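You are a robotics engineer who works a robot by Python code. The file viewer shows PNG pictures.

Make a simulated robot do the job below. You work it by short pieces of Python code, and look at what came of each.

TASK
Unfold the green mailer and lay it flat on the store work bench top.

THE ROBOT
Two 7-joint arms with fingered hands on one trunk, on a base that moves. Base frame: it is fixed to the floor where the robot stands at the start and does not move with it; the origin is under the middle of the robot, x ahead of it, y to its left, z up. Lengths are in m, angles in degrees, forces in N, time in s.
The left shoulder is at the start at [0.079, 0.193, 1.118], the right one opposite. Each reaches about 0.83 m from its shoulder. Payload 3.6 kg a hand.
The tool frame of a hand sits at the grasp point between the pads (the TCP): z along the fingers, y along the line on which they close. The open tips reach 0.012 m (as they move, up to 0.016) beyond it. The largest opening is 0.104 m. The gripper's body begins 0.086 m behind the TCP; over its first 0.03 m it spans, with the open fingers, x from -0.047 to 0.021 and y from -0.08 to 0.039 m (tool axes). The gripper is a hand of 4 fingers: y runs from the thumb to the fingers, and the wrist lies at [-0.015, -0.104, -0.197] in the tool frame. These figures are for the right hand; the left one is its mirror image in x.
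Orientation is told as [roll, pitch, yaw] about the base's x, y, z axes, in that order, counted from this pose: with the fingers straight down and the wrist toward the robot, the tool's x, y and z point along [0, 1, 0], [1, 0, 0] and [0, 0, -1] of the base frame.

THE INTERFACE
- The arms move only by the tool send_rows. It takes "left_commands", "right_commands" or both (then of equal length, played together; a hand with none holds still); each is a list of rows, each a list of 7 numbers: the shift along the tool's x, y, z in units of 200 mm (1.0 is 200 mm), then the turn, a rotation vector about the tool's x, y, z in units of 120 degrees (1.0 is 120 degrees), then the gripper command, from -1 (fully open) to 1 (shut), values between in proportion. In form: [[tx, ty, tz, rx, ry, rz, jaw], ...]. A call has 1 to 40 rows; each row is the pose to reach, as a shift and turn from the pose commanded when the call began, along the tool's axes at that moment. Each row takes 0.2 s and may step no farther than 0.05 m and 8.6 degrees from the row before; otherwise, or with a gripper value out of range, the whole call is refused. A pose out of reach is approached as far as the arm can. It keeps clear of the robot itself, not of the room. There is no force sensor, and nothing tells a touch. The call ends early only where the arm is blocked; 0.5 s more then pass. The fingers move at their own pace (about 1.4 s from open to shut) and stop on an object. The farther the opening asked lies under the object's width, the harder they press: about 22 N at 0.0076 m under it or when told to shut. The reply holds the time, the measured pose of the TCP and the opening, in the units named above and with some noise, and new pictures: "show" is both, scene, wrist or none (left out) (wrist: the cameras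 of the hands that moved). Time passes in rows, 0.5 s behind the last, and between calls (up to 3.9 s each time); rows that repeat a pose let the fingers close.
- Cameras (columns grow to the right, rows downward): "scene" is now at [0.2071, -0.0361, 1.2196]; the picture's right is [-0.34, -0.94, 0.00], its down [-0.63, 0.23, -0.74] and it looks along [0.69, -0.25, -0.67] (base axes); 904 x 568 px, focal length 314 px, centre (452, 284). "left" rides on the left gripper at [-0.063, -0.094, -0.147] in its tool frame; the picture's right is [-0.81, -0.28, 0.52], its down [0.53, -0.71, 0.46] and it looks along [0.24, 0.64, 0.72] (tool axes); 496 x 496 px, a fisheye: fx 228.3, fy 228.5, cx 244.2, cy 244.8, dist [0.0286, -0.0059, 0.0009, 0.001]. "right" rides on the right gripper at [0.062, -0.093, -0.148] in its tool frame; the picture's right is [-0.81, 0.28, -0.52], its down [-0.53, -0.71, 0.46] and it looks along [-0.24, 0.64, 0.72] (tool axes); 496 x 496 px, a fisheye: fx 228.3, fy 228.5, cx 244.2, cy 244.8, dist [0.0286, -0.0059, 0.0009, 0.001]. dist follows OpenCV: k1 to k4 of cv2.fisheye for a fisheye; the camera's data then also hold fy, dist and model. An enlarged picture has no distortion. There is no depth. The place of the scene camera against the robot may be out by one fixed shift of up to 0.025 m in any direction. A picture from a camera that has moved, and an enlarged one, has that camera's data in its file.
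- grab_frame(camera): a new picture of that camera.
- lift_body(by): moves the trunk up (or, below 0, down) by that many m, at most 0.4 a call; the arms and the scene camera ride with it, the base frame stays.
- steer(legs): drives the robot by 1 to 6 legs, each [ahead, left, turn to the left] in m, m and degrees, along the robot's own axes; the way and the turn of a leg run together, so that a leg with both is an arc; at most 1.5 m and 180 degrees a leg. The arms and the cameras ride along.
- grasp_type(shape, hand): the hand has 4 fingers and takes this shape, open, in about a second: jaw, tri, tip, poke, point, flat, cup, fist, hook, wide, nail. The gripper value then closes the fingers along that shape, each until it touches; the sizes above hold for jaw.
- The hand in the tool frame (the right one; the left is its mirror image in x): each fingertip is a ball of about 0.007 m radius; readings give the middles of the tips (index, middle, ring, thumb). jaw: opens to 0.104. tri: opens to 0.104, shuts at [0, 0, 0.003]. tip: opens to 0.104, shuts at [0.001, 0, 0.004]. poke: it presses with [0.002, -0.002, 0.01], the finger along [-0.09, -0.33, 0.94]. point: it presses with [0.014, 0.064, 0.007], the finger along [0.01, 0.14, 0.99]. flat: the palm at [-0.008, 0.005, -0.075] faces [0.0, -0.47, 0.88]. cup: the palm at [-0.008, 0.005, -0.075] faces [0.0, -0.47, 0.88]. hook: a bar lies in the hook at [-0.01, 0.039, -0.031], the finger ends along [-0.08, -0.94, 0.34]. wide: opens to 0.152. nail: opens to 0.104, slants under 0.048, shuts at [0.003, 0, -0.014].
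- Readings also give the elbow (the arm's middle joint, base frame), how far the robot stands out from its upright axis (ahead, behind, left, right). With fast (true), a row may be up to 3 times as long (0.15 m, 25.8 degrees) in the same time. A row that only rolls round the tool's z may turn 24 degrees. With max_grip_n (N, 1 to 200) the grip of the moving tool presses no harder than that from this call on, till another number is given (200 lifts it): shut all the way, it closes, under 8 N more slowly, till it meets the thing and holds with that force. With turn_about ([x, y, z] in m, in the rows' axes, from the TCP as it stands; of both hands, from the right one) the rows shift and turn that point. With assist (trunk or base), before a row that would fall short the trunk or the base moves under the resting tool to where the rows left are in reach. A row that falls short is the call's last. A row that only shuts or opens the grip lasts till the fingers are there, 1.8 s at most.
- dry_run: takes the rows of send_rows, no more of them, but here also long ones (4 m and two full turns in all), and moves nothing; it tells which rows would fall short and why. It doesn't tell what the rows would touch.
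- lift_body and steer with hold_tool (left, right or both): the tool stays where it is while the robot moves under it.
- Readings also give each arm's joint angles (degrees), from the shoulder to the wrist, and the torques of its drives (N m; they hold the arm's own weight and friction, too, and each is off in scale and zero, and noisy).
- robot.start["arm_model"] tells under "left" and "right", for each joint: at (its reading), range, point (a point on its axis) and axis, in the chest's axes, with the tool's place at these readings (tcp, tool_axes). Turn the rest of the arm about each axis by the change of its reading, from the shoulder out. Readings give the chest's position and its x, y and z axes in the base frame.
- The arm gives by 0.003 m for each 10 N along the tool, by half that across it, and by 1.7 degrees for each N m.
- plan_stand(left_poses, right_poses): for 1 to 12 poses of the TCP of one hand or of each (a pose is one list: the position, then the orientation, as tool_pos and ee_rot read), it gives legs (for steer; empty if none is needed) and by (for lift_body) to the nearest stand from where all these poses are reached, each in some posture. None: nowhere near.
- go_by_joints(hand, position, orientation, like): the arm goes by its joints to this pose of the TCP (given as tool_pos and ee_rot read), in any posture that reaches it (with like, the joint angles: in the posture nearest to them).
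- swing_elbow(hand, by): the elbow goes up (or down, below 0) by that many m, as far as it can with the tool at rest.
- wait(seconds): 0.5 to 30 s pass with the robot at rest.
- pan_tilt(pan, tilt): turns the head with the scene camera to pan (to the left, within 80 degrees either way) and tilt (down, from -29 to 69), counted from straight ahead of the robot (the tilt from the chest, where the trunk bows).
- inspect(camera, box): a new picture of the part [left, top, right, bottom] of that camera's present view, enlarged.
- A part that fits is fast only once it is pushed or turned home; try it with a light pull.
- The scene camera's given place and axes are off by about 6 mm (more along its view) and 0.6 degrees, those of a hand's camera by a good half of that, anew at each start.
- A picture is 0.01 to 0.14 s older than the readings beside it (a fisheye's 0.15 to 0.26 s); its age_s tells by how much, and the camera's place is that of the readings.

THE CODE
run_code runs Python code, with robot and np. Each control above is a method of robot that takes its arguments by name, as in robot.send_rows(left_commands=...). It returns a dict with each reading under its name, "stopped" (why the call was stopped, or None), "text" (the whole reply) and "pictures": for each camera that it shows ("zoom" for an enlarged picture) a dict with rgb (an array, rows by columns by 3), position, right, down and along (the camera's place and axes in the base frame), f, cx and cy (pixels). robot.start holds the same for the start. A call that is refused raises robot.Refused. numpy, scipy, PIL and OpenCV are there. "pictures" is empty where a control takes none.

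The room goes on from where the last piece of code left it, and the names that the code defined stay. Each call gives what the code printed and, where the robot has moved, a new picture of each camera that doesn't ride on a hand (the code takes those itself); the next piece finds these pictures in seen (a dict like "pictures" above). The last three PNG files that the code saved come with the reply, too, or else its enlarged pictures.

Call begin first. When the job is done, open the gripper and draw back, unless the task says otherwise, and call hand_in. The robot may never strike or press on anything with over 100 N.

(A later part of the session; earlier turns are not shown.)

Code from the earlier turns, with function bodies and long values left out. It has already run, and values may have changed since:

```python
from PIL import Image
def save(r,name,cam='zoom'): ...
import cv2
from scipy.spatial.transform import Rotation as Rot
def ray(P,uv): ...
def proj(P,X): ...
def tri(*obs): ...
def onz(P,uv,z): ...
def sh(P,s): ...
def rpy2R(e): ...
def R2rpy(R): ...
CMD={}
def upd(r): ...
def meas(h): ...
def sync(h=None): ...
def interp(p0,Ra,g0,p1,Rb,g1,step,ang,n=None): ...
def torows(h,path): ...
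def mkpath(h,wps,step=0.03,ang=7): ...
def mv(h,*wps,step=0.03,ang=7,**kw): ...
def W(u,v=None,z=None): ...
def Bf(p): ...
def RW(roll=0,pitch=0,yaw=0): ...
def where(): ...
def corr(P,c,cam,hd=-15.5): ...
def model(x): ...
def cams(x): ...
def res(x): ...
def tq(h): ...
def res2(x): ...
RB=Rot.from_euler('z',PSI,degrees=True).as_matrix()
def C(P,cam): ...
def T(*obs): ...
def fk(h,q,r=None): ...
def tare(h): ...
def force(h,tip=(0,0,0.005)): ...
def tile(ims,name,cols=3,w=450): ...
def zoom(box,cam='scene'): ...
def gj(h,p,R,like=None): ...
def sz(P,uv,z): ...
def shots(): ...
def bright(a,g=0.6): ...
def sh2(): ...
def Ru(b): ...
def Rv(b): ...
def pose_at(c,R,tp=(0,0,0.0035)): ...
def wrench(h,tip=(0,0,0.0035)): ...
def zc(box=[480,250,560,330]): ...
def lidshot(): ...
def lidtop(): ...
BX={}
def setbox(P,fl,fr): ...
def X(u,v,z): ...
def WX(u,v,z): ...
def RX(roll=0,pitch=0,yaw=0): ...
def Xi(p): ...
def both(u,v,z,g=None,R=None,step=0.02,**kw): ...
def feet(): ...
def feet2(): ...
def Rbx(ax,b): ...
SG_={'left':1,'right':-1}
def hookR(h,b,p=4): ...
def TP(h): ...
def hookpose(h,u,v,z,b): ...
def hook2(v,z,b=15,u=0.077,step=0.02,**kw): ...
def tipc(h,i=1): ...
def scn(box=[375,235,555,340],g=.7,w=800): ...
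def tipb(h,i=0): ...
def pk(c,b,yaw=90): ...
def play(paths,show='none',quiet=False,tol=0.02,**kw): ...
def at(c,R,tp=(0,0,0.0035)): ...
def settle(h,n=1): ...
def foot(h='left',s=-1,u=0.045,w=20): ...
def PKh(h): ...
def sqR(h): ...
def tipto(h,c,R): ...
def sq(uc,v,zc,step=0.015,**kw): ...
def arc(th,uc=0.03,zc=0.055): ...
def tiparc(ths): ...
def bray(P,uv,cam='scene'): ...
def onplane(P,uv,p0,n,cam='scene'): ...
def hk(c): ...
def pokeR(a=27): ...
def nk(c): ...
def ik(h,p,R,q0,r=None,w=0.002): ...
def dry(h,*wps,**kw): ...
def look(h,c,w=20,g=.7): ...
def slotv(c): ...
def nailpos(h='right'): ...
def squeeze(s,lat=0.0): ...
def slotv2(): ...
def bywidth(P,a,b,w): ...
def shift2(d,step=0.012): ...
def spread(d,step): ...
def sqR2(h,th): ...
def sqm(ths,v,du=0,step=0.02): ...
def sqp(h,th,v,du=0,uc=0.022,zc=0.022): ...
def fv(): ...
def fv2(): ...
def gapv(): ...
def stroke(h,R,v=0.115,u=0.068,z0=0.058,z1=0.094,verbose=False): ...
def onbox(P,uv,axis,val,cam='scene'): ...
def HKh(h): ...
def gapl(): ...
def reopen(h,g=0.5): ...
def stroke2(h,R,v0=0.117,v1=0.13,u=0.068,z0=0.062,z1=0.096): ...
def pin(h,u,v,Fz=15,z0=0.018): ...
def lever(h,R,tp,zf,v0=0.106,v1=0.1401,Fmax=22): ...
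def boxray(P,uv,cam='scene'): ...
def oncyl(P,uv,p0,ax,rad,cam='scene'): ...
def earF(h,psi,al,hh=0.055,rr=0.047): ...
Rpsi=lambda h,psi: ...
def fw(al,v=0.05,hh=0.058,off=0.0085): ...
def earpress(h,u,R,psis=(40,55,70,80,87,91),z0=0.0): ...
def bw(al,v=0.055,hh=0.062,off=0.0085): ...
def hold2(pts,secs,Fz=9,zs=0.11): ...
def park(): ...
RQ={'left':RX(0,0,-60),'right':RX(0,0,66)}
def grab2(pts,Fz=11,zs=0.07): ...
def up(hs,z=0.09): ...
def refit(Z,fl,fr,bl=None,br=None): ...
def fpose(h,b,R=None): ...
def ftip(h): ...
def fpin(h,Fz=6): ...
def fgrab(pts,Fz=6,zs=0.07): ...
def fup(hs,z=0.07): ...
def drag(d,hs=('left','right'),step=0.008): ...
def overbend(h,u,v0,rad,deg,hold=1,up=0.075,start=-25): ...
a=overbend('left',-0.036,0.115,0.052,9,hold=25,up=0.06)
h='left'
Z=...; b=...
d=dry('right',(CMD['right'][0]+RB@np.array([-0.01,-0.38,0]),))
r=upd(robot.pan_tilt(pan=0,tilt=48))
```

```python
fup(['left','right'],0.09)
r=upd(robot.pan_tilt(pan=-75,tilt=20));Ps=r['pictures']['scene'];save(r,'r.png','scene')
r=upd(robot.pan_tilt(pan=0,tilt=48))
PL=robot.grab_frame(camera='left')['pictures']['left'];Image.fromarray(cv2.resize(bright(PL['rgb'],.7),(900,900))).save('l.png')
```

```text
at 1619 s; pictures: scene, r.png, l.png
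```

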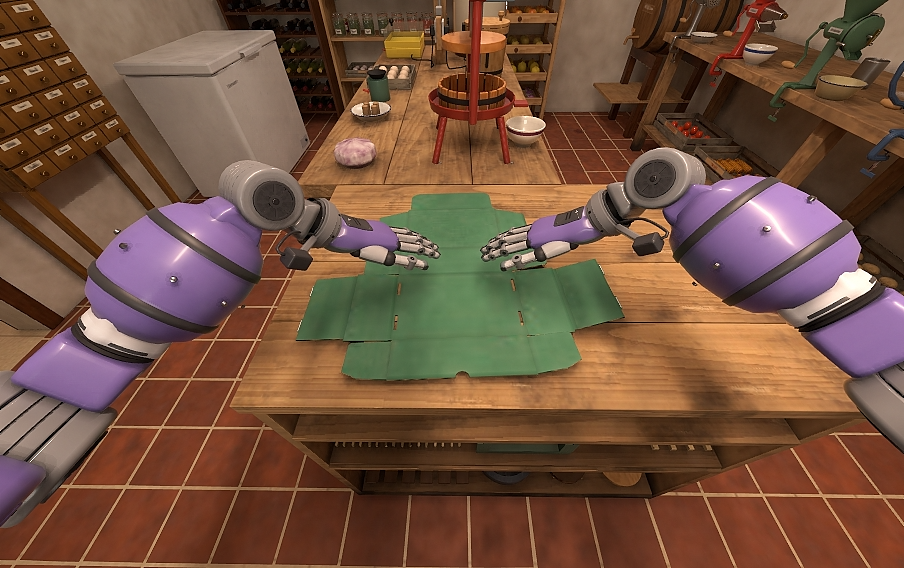

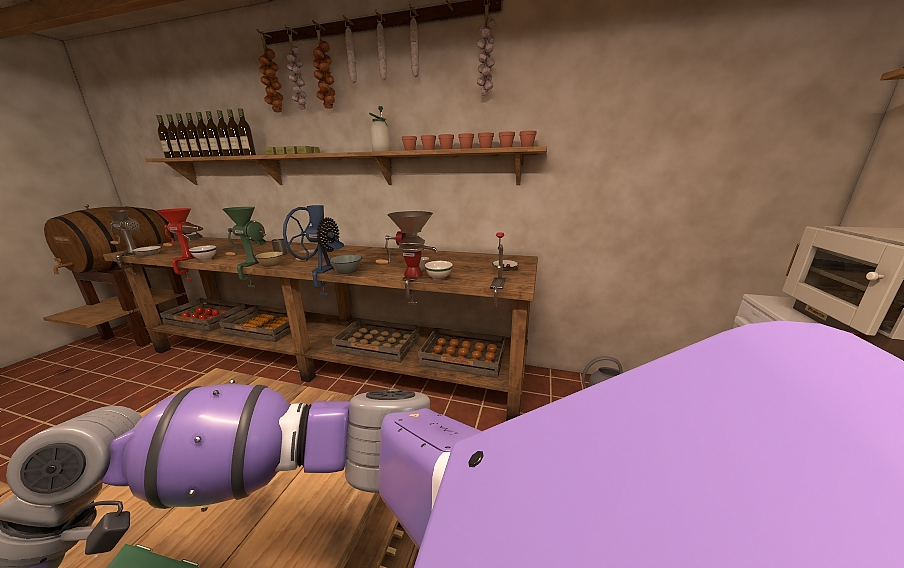

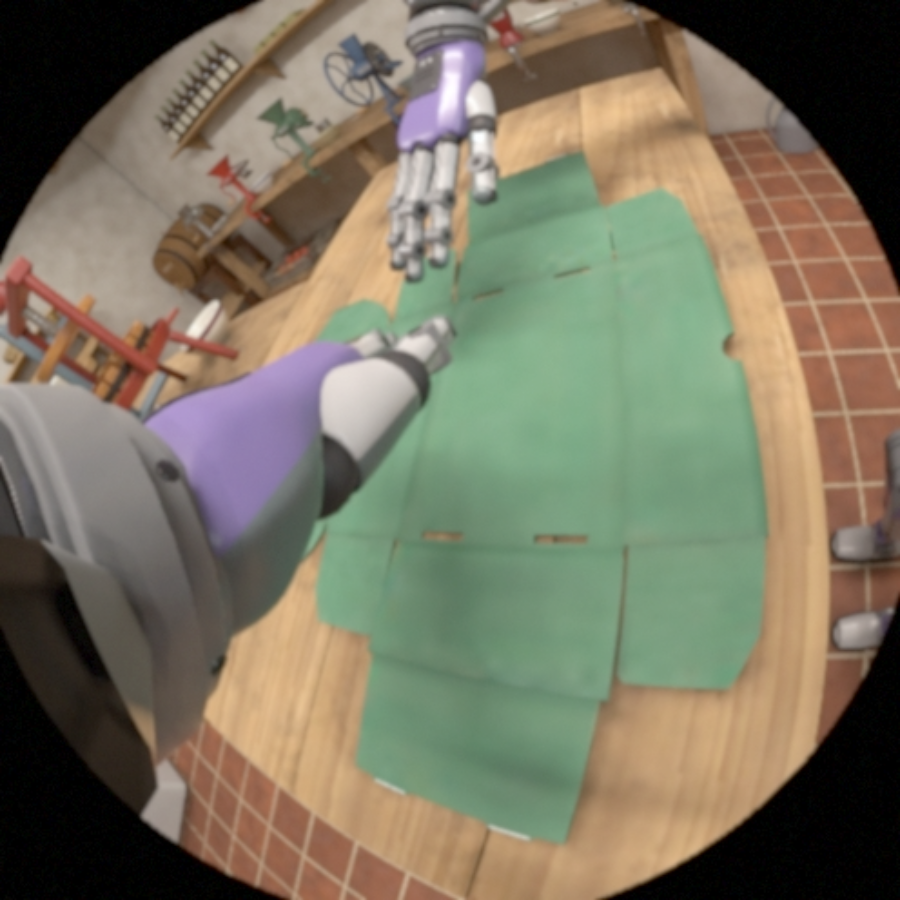

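```python
for h in SG_: fpin(h,6)
drag((0,-0.15),step=0.01)
fup(['left','right'],0.10)
r=upd(robot.steer(legs=[[0,-0.37,0]]));print(r['stopped'],r['robot x, y, heading']);sync()
for h in SG_: print(h,ftip(h))
Z=zoom([180,170,550,400]);Image.fromarray(bright(Z['rgb'],.7)).save('z.png')
```

```text
fpin left -0.003 [0.1465 0.0013 0.0064] [ 1.3 -1.3 -6.3]
fpin right -0.003 [ 0.1451 -0.0811  0.0086] [ 0.8  1.4 -7.5]
[('left', array([  4.6,  -8.6, -10.5])), ('right', array([-2.7, -6.4, -7.3]))]
None [-0.0289, -0.4396, -15.4]
left [ 0.152  -0.5107  0.1036]
right [ 0.1512 -0.6002  0.0988]
at 1643 s; pictures: scene, z.png
```

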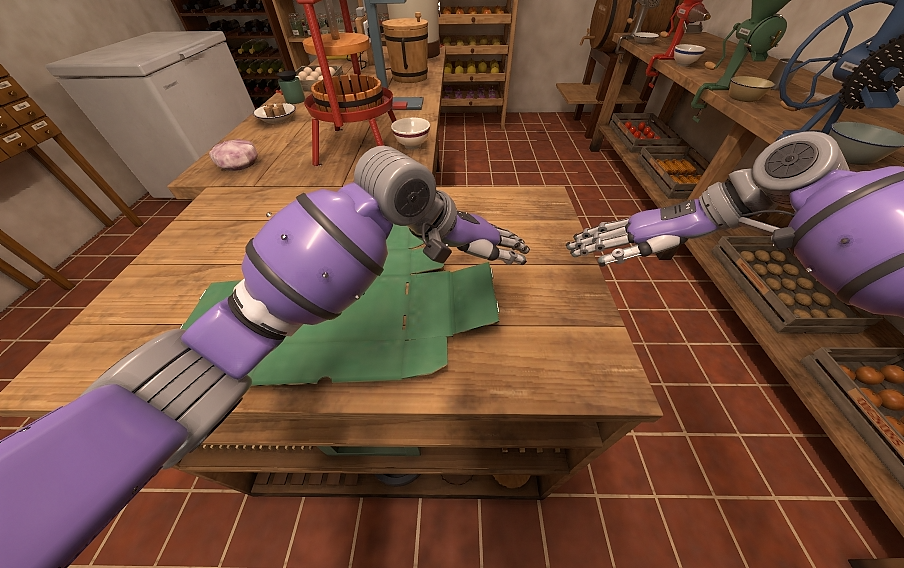

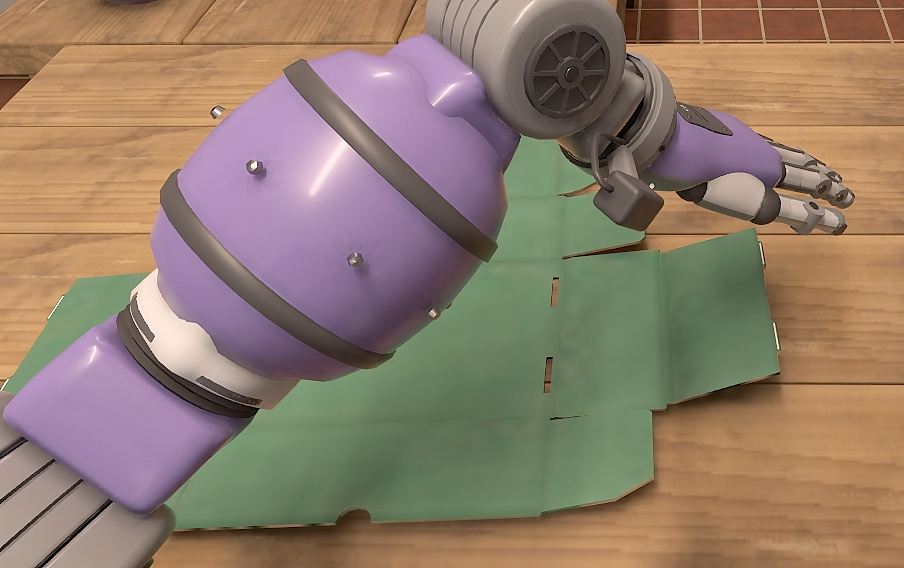

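```python
S=seen['scene']
print('right edge',sz(S,(565,186),0),sz(S,(661,415),0),'side bench',sz(S,(800,135),0.03),sz(S,(690,82),0.03))
print('FR floor',sz(Z,(551,418),0.002),'BR',sz(Z,(562,259),0.002),'notch',sz(Z,(354,510),0.008))
a=sz(Z,(551,418),0.002);b=sz(Z,(562,259),0.002);yaw=np.degrees(np.arctan2(b[1]-a[1],b[0]-a[0]));print(yaw)
BX['yaw']=yaw;BX['R']=Rot.from_euler('z',yaw,degrees=True).as_matrix();BX['o']=a*[1,1,0]-BX['R']@np.array([0.001,-0.117,0]);print(BX['o'])
RQ={'left':RW(0,0,-57),'right':RW(0,0,67)}
fgrab({'left':(0.135,0.05),'right':(0.135,-0.05)})
drag((0.006,-0.22),step=0.01)
Z=zoom([280,170,650,400]);Image.fromarray(bright(Z['rgb'],.7)).save('z.png')
```

```text
right edge [ 0.5165 -0.7015  0.    ] [-0.1031 -0.6955  0.    ] side bench [ 0.7708 -1.5026  0.03  ] [ 1.3235 -1.4271  0.03  ]
FR floor [ 0.0193 -0.3146  0.002 ] BR [ 0.1735 -0.307   0.002 ] notch [-0.0527 -0.1984  0.008 ]
2.852164415913715
[ 0.0125 -0.1978  0.    ]
fpin left -0.001 [ 0.1481 -0.1399  0.0063] [ 1.2 -2.4 -6.6]
fpin right -0.005 [ 0.1474 -0.2395  0.0069] [-0.3 -0.1 -6.2]
[('left', array([  5.3,  -8.2, -11.6])), ('right', array([-3.5, -8.6, -3.5]))]
at 1664 s; pictures: scene, z.png
```

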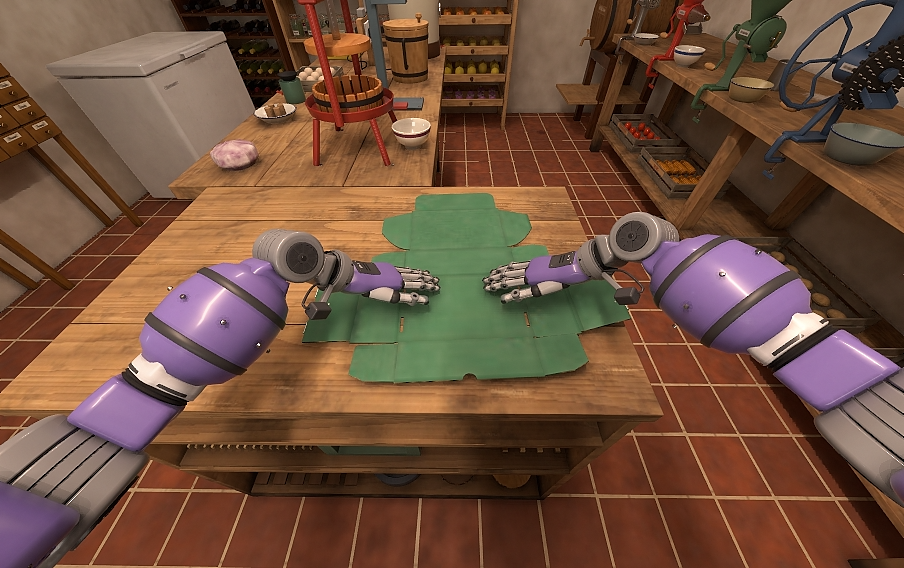

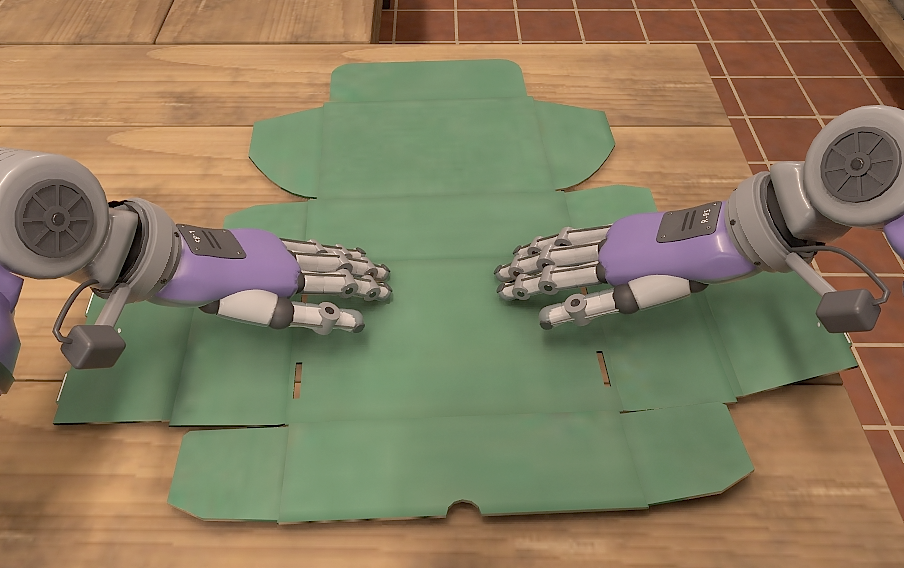

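```python
drag((0.0,-0.118),step=0.01)
fup(['left','right'],0.10)
play({h:mkpath(h,[fpose(h,(0.10,-0.40+SG_[h]*0.12,0.11))]) for h in SG_},quiet=True)
r=upd(robot.steer(legs=[[0.025,-0.16,0]]));print(r['stopped'],r['robot x, y, heading'],Bf(np.r_[r['robot x, y, heading'][:2],0]));sync()
for h in SG_: print(h,ftip(h))
play({h:mkpath(h,[fpose(h,(0.06,-0.55+SG_[h]*0.22,0.12))]) for h in SG_},quiet=True)
Z=zoom([270,170,640,400]);Image.fromarray(bright(Z['rgb'],.7)).save('z.png')
```

```text
[('left', array([  5.3, -11.2, -12.3])), ('right', array([-4.7, -9.3, -3.6]))]
None [-0.0467, -0.6042, -15.5] [-0.4325 -0.5524 -0.8204]
left [ 0.1281 -0.4352  0.1087]
right [ 0.1281 -0.6776  0.1123]
at 1676 s; pictures: scene, z.png
```

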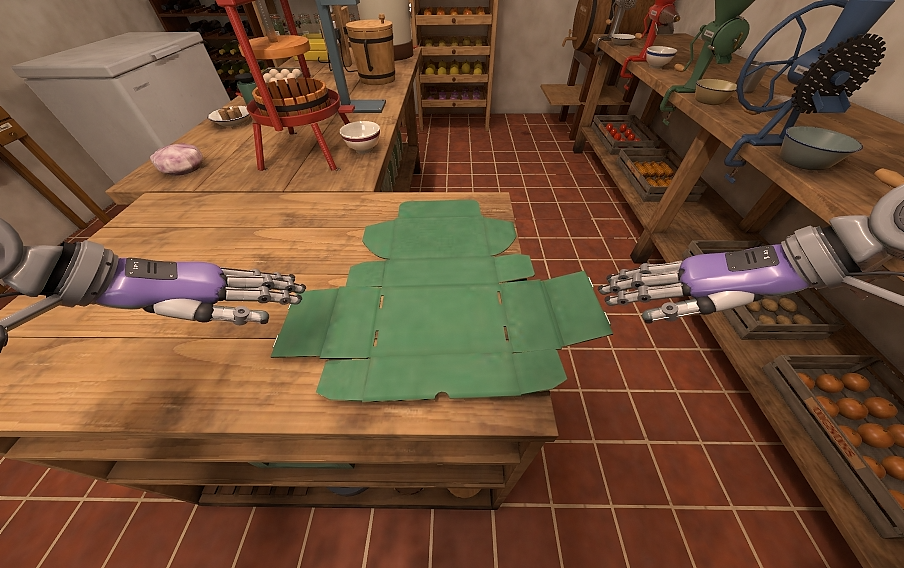

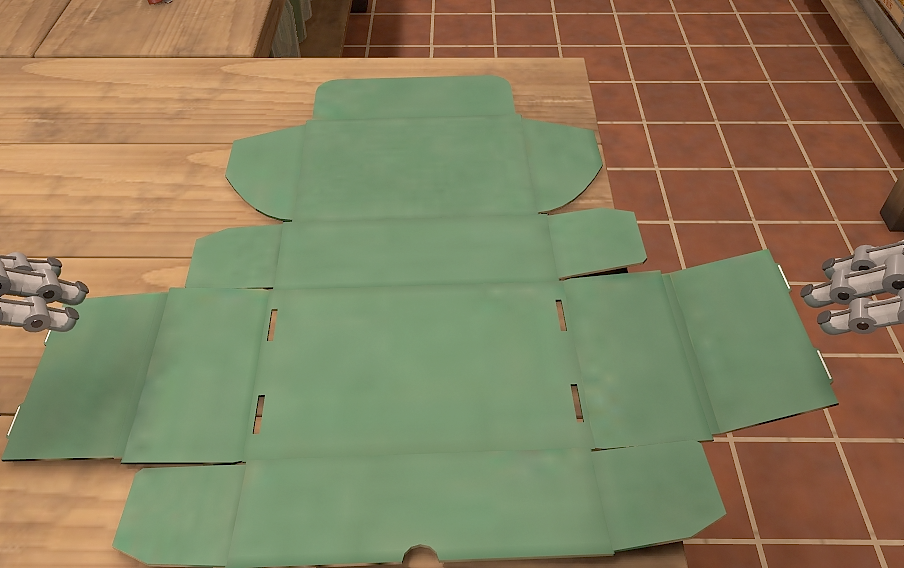

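```python
setbox(Z,(245,462),(592,449))
print('edge',onbox(Z,(683,545),2,0.0),onbox(Z,(585,59),2,0.0))
fgrab({'left':(0.13,0.04)},zs=0.06)
d=dry('right',fpose('right',X(0.07,-0.26,0.06)),fpose('right',X(0.07,-0.258,-0.015)))
if 'every row' in d['text']:
    im=overbend('right',0.07,0.201,0.058,21,hold=25)
    mv('right',fpose('right',X(0.03,-0.30,0.10)),quiet=True)
    Z=zoom([290,190,660,420]);Image.fromarray(bright(Z['rgb'],.7)).save('z.png');Image.fromarray(im).save('t.png')
```

```text
[ 0.0194 -0.5336  0.    ] 2.765215336118305 0.23412256786049362
edge [-0.0685 -0.1624  0.    ] [ 0.4831 -0.1906  0.    ]
fpin left -0.003 [ 0.1514 -0.4904  0.0078] [ 0.4 -1.5 -6.6]
every row is in reach
right fingertips at the last pose, as now bent (base frame): [[0.374, -0.976, 0.81], [0.397, -0.982, 0.805], [0.408, -1.002, 0.809], [0.326, -0.987, 0.832]]
21 [ 0.0654 -0.257  -0.0104] [-0.2  0.6 -0.1]
at 1720 s; pictures: scene, z.png, t.png
```

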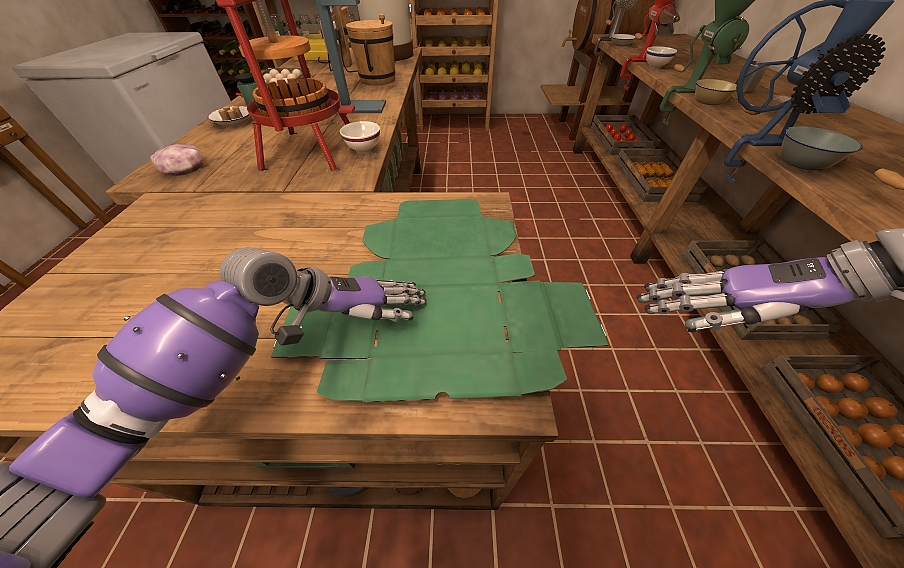

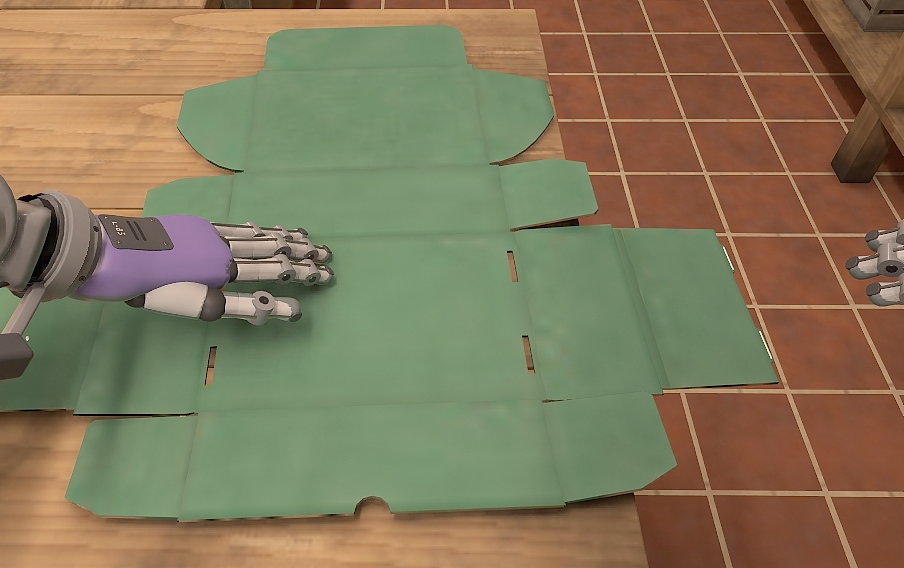

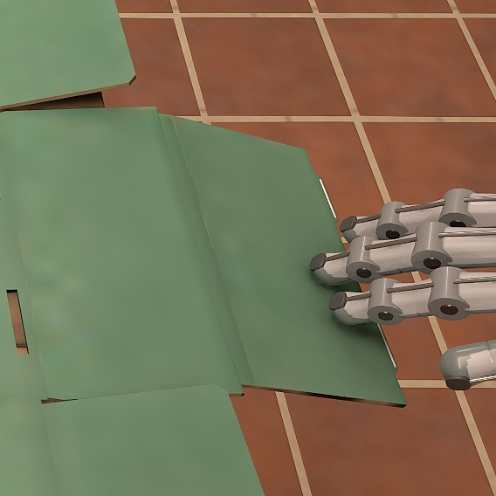

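```python
print('R tip f',onbox(Z,(777,382),0,0.0045),'tip b',onbox(Z,(714,230),0,0.1515),'A',onbox(Z,(662,393),0,0.0),'back ear',onbox(Z,(597,211),0,0.161))
fgrab({'right':(0.135,-0.05)},zs=0.06)
drag((0.0,-0.083),step=0.008)
fup(['right'],0.08)
mv('right',fpose('right',(0.03,-0.86,0.10)),quiet=True)
Z=zoom([330,190,700,420]);Image.fromarray(bright(Z['rgb'],.7)).save('z.png')
```

```text
R tip f [ 0.0045 -0.2775  0.0054] tip b [ 0.1515 -0.2833 -0.0018] A [-0.     -0.1975  0.0043] back ear [ 0.161  -0.1858  0.0152]
fpin right -0.003 [ 0.1558 -0.5747  0.0071] [-0.3 -0.7 -6.5]
[('left', array([  2.1,  -6.8, -10.3])), ('right', array([-2.4, -6.1, -6.4]))]
at 1737 s; pictures: scene, z.png
```

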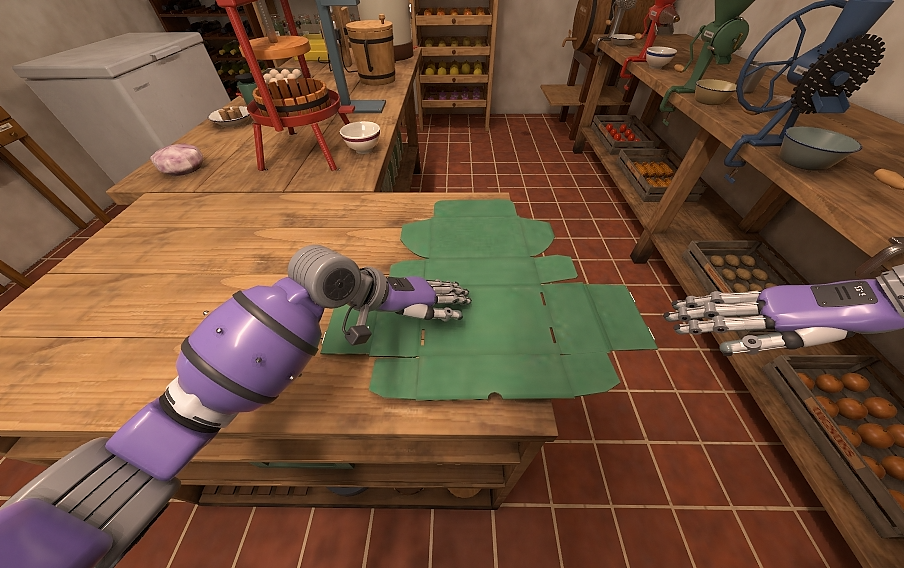

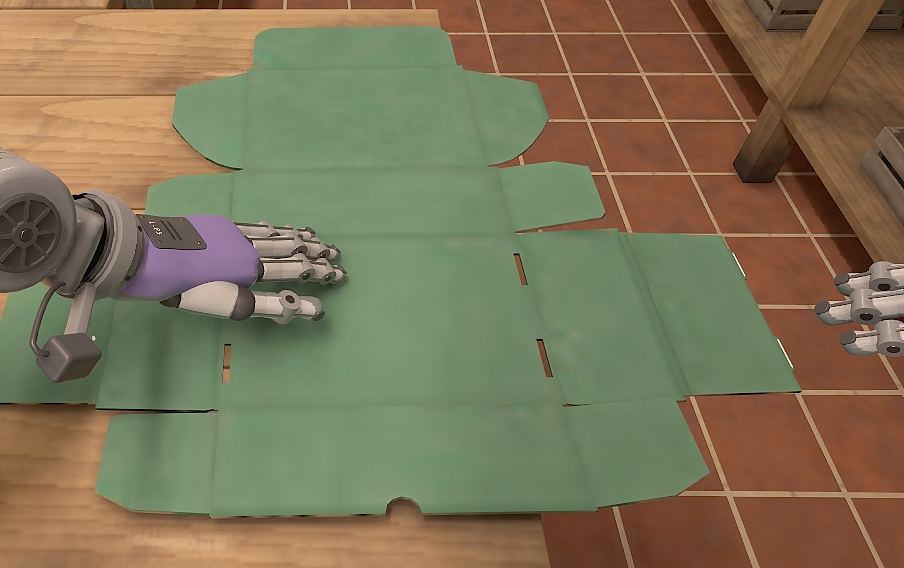

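```python
setbox(Z,(218,409),(565,405))
print('edge',onbox(Z,(541,515),2,0.0),onbox(Z,(439,10),2,0.0))
a=overbend('right',-0.036,0.115,0.052,2,hold=20,up=0.06)
RQ['right']=RW(0,0,61)
d=dry('right',fpose('right',X(0.1,-0.165,0.07)),fpose('right',X(0.195,-0.165,0.06)),fpose('right',X(0.195,-0.168,0.0)))
if 'every row' in d['text']:
    b=overbend('right',0.195,0.115,0.052,5,hold=20,up=0.06)
    mv('right',fpose('right',(0.03,-0.86,0.10),RW(0,0,67)),quiet=True)
    Z=zoom([330,190,700,420]);Image.fromarray(bright(Z['rgb'],.7)).save('z.png');tile([a,b],'t.png',2)
```

```text
[ 0.0194 -0.6136  0.    ] 1.1039837454609818 0.23406913178783345
edge [-0.0743 -0.0845  0.    ] [ 0.491  -0.0973 -0.    ]
2 [-0.035  -0.1649  0.0065] [-0.6 -0.1  0.2]
every row is in reach
right fingertips at the last pose, as now bent (base frame): [[0.49, -0.998, 0.826], [0.513, -1.007, 0.82], [0.522, -1.028, 0.825], [0.442, -1.005, 0.848]]
5 [ 0.1921 -0.1687  0.0056] [ 0.   0.5 -0.6]
at 1795 s; pictures: scene, z.png, t.png
```

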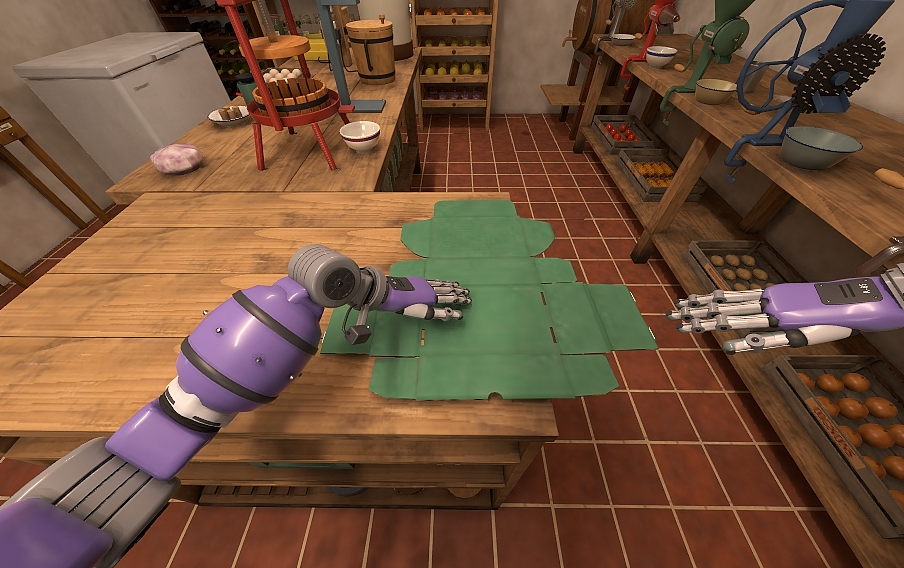

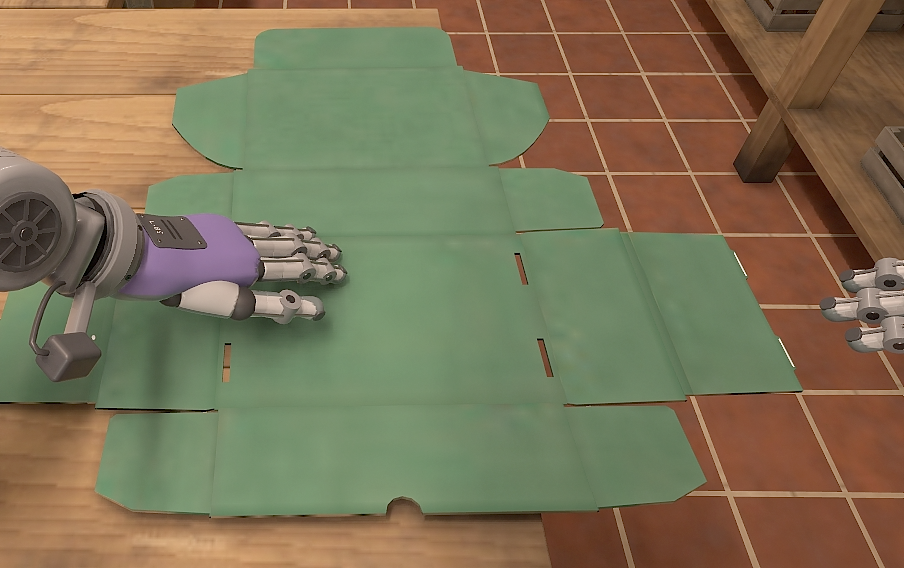

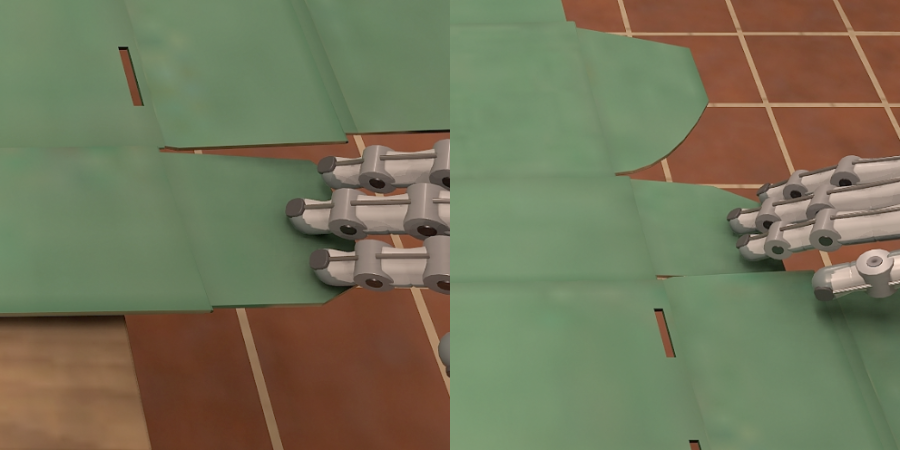

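```python
RQ['right']=RW(0,0,67)
fgrab({'right':(0.135,-0.05)},zs=0.06)
drag((0.0,0.26),step=0.01)
fup(['left','right'],0.10)
play({h:mkpath(h,[fpose(h,(0.10,-0.55+SG_[h]*0.10,0.11))]) for h in SG_},quiet=True)
r=upd(robot.steer(legs=[[-0.02,0.28,0]]));print(r['stopped'],r['robot x, y, heading'],Bf(np.r_[r['robot x, y, heading'][:2],0]));sync()
vr=Bf(np.r_[r['robot x, y, heading'][:2],0])[1]
play({h:mkpath(h,[fpose(h,(0.02,vr+SG_[h]*0.24,0.13))]) for h in SG_},quiet=True)
Z=zoom([320,170,690,400]);Image.fromarray(bright(Z['rgb'],.7)).save('z.png')
```

```text
fpin right -0.003 [ 0.155  -0.6587  0.0066] [ 0.2 -0.2 -7.8]
[('left', array([-3.8,  8. , -6.7])), ('right', array([  1.7,   8. , -10.4]))]
None [0.0098, -0.3216, -15.3] [-0.4595 -0.2655 -0.8204]
at 1821 s; pictures: scene, z.png
```

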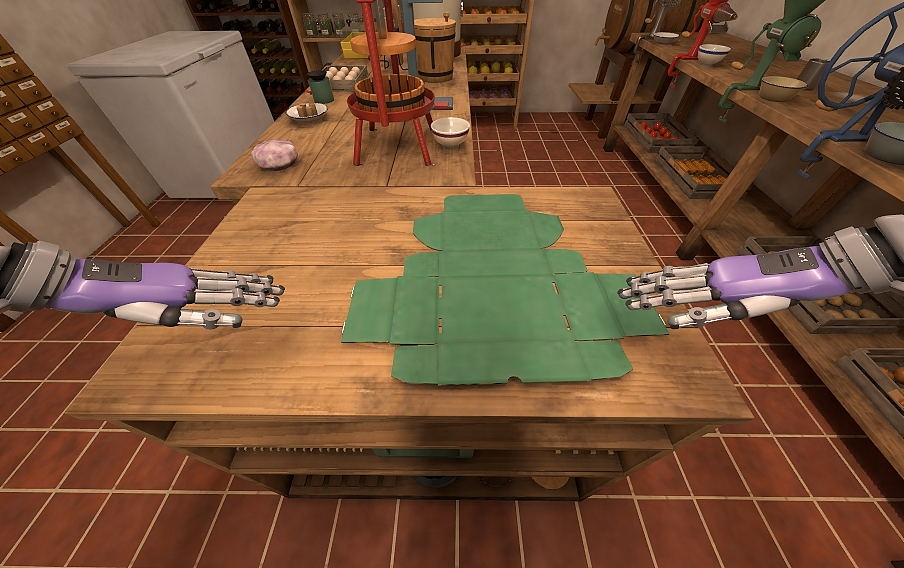

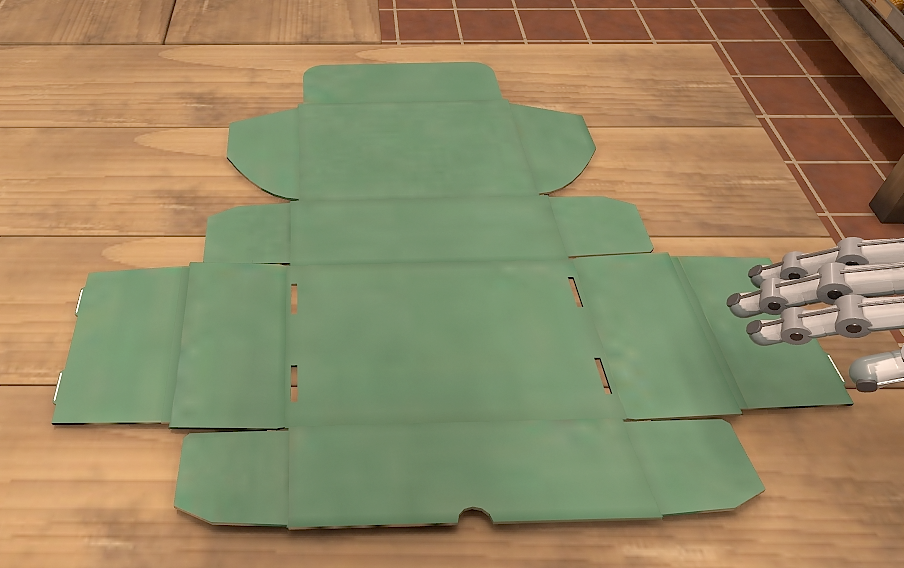

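```python
setbox(Z,(288,429),(624,421))
fgrab({'left':(0.135,0.05),'right':(0.135,-0.05)},zs=0.06)
drag((0.0,0.125),step=0.01)
fup(['left','right'],0.08)
play({h:mkpath(h,[fpose(h,(0.0,-0.24+SG_[h]*0.33,0.06),RW(0,0,-SG_[h]*(55 if h=='left' else 67)))]) for h in SG_},quiet=True)
Z=zoom([250,170,620,400]);Image.fromarray(bright(Z['rgb'],.7)).save('z.png')
ims=[look('left',np.array([0.08,-0.2,0.0]),70,.7),look('right',np.array([0.08,-0.28,0.0]),70,.7)]
tile(ims,'t.png',2,700)
```

```text
[ 0.0181 -0.3601  0.    ] 1.8202100786850566 0.2333098565496419
fpin left -0.001 [ 0.1527 -0.3076  0.0077] [ 0.9 -1.9 -6.8]
fpin right -0.003 [ 0.1554 -0.4032  0.0065] [ 0.9  0.1 -6.5]
[('left', array([-2.5,  5.7, -5.1])), ('right', array([ 0.7,  4.9, -8.2]))]
at 1845 s; pictures: scene, z.png, t.png
```

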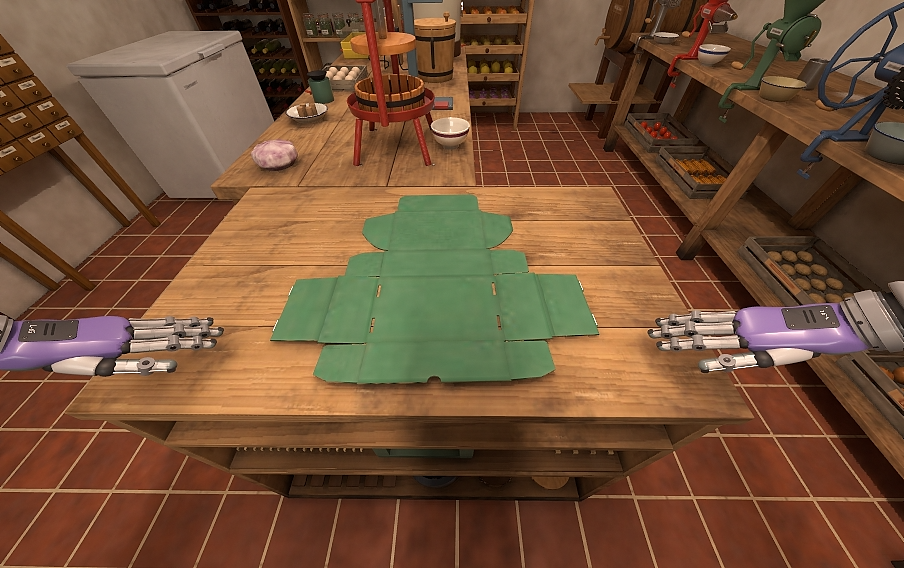

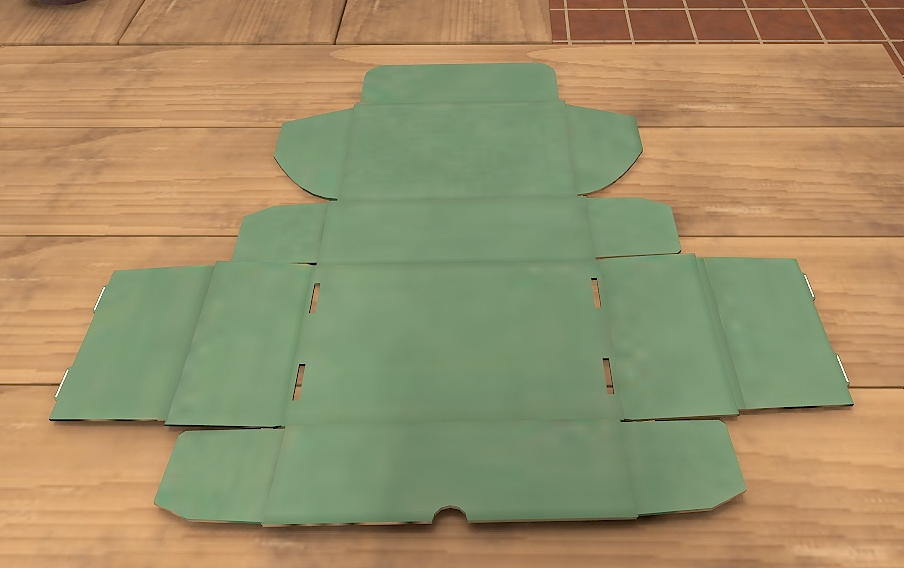

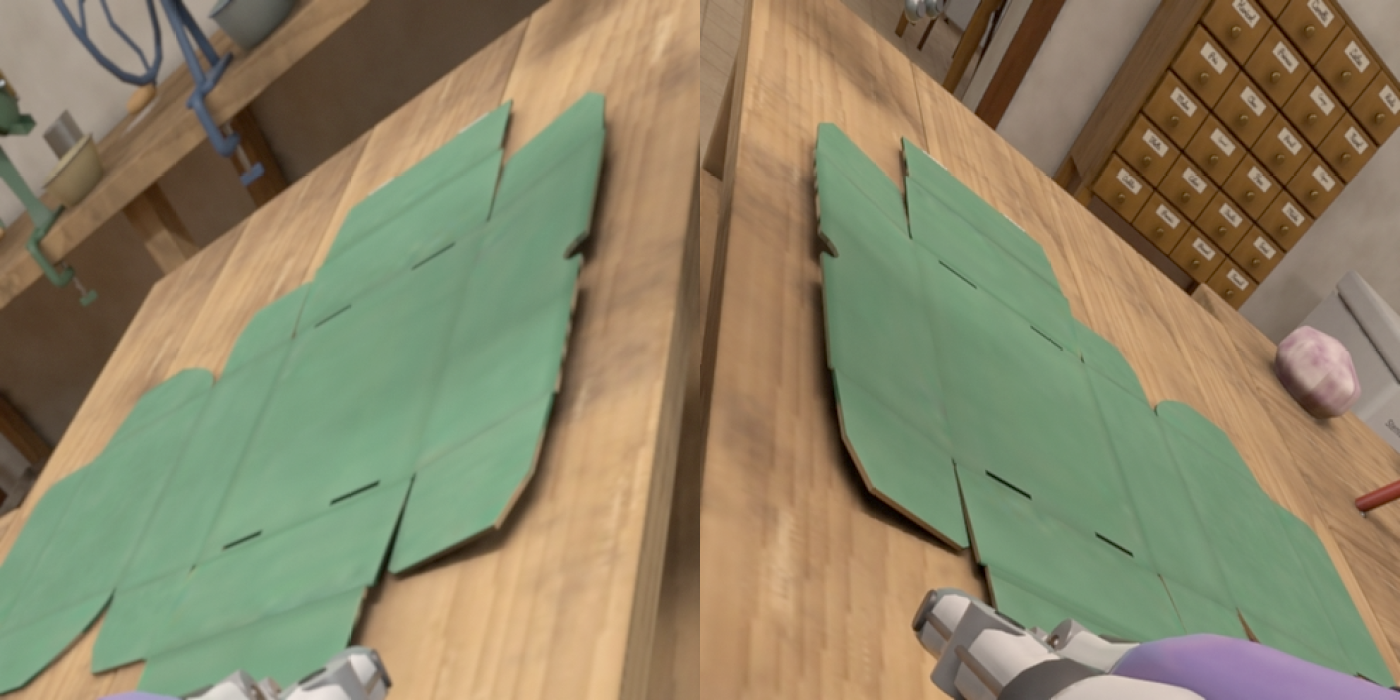

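```python
setbox(Z,(284,427),(621,421))
for n,uv,u in [('L tip f',(50,419),0.0045),('L A f',(166,424),0.0),('R tip f',(853,404),0.0045),('R A f',(737,414),0.0)]: print(n,onbox(Z,uv,0,u))
print('front',oncyl(Z,(263,523),(0.001,0,0.002),(0,1,0),0.078)[0],oncyl(Z,(638,516),(0.001,0,0.002),(0,1,0),0.078)[0])
print('far end',sz(Z,(380,66),0.002),sz(Z,(540,63),0.002),'bench far',sz(Z,(460,44),0))
pts={'left':(-0.058,0.06),'right':(-0.058,-0.06)}
ds=[dry(h,fpose(h,X(*pts[h],0.06)),fpose(h,X(*pts[h],0.0))) for h in SG_]
if all('every row' in d['text'] for d in ds):
    fgrab(pts,zs=0.06,Fz=5)
    for k in range(3): upd(robot.wait(seconds=30))
    fup(['left','right'],0.06)
    play({h:mkpath(h,[fpose(h,(0.0,-0.24+SG_[h]*0.33,0.06))]) for h in SG_},quiet=True)
    Z=zoom([250,170,620,400]);Image.fromarray(bright(Z['rgb'],.7)).save('z.png')
    ims=[look('left',np.array([0.08,-0.2,0.0]),70,.7),look('right',np.array([0.08,-0.28,0.0]),70,.7)]
    tile(ims,'t.png',2,700)
```

```text
[ 0.0184 -0.2391  0.    ] 1.4233801817212774 0.23409478837208017
L tip f [0.0045 0.2769 0.0094]
L A f [0.     0.1966 0.0075]
R tip f [ 0.0045 -0.2772  0.0104]
R A f [ 0.     -0.1965  0.0074]
front [-0.0761  0.1145  0.0141] [-0.076  -0.1162  0.0142]
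far end [ 0.4679 -0.14    0.002 ] [ 0.4734 -0.3143  0.002 ] bench far [ 0.516  -0.2252  0.    ]
every row is in reach
left fingertips at the last pose, as now bent (base frame): [[0.409, -0.358, 0.826], [0.433, -0.362, 0.82], [0.453, -0.348, 0.825], [0.371, -0.328, 0.848]]
every row is in reach
right fingertips at the last pose, as now bent (base frame): [[0.38, -0.468, 0.826], [0.403, -0.475, 0.82], [0.414, -0.494, 0.825], [0.333, -0.48, 0.848]]
fpin left -0.001 [-0.038  -0.1831  0.0071] [ 0.7 -0.5 -6.3]
fpin right -0.001 [-0.0407 -0.3008  0.008 ] [ 1.4  1.7 -7.1]
at 1955 s; pictures: scene, z.png, t.png
```

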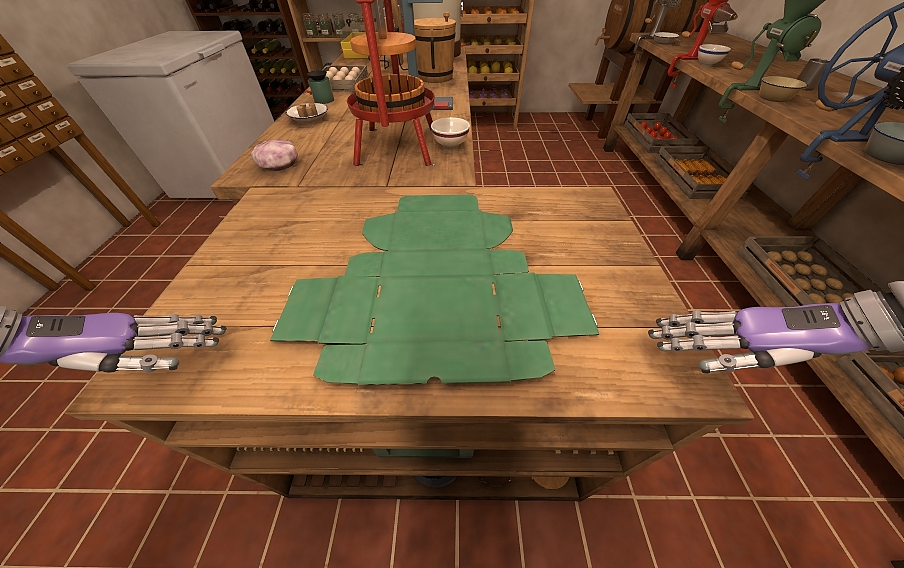

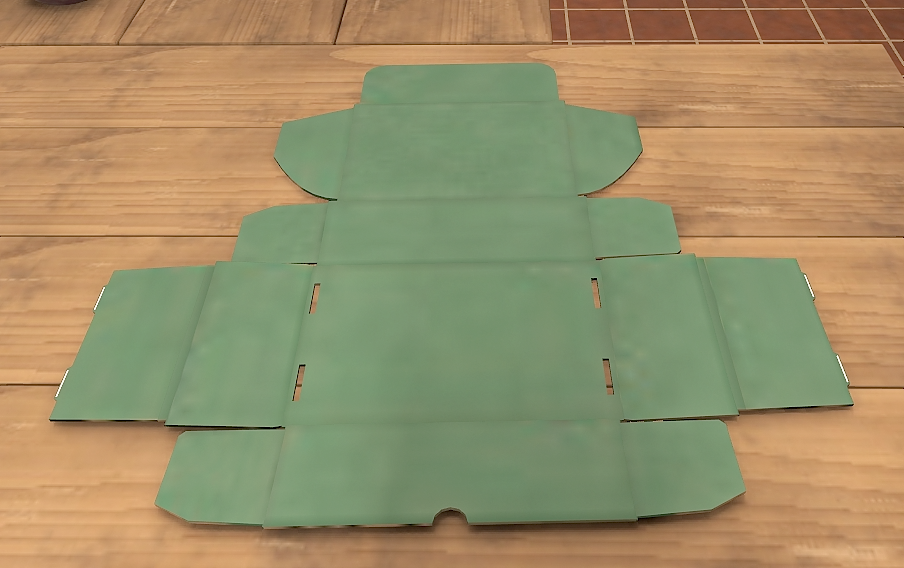

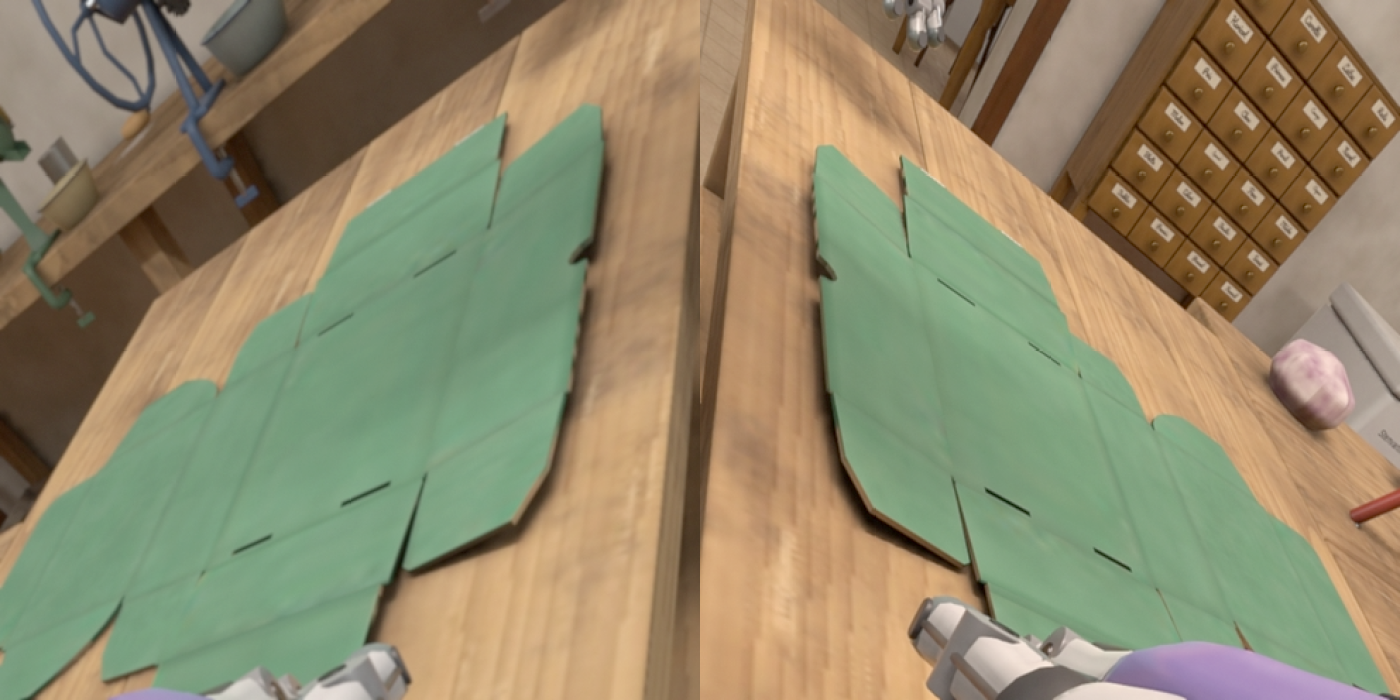

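```python
fgrab({'left':(0.135,0.05),'right':(0.135,-0.05)},zs=0.06)
ds=[dry(h,(CMD[h][0]+RB@np.array([-0.145,0,0]),)) for h in SG_]
if all('every row' in d['text'] for d in ds):
    drag((-0.143,0.0),step=0.008)
    fup(['right'],0.07)
    for yaw in (67,80):
        R=RW(0,0,yaw);dry('right',fpose('right',(-0.18,-0.29,0.06),R),fpose('right',(-0.18,-0.29,-0.005),R))
Z=zoom([250,230,620,460]);Image.fromarray(bright(Z['rgb'],.7)).save('z.png')
```

```text
fpin left -0.003 [ 0.1538 -0.1871  0.0059] [ 0.8 -1.2 -7.2]
fpin right -0.005 [ 0.1547 -0.2828  0.0071] [ 0.4 -0.4 -7.2]
every row is in reach
left fingertips at the last pose, as now bent (base frame): [[0.454, -0.374, 0.824], [0.479, -0.378, 0.818], [0.498, -0.364, 0.823], [0.416, -0.344, 0.846]]
every row is in reach
right fingertips at the last pose, as now bent (base frame): [[0.43, -0.468, 0.822], [0.454, -0.472, 0.818], [0.464, -0.494, 0.821], [0.383, -0.48, 0.843]]
[('left', array([ -2. ,  -0.2, -10.4])), ('right', array([-5.8, -4.3, -8.1]))]
right hand would fall short: row 3, 4, 5, 6 (row 3: joint 4, 7 at its end (1 is at the shoulder); short by 0.029 m and 0.0 degrees; the last pose is in reach with the trunk moved by 0.05 m; with assist the robot looks for a place from which the rows are in reach)
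right fingertips at the last pose, as now bent (base frame): [[0.246, -0.417, 0.821], [0.27, -0.424, 0.815], [0.281, -0.444, 0.82], [0.2, -0.43, 0.843]]
right hand would fall short: row 3 (row 3: joint 4 at its end (1 is at the shoulder); short by 0.034 m and 2.0 degrees; another posture of the arm reaches the last pose; with assist the robot looks for a place from which the rows are in reach)
right fingertips at the last pose, as now bent (base frame): [[0.245, -0.423, 0.821], [0.269, -0.424, 0.815], [0.285, -0.441, 0.82], [0.203, -0.446, 0.843]]
at 1979 s; pictures: scene, z.png
```

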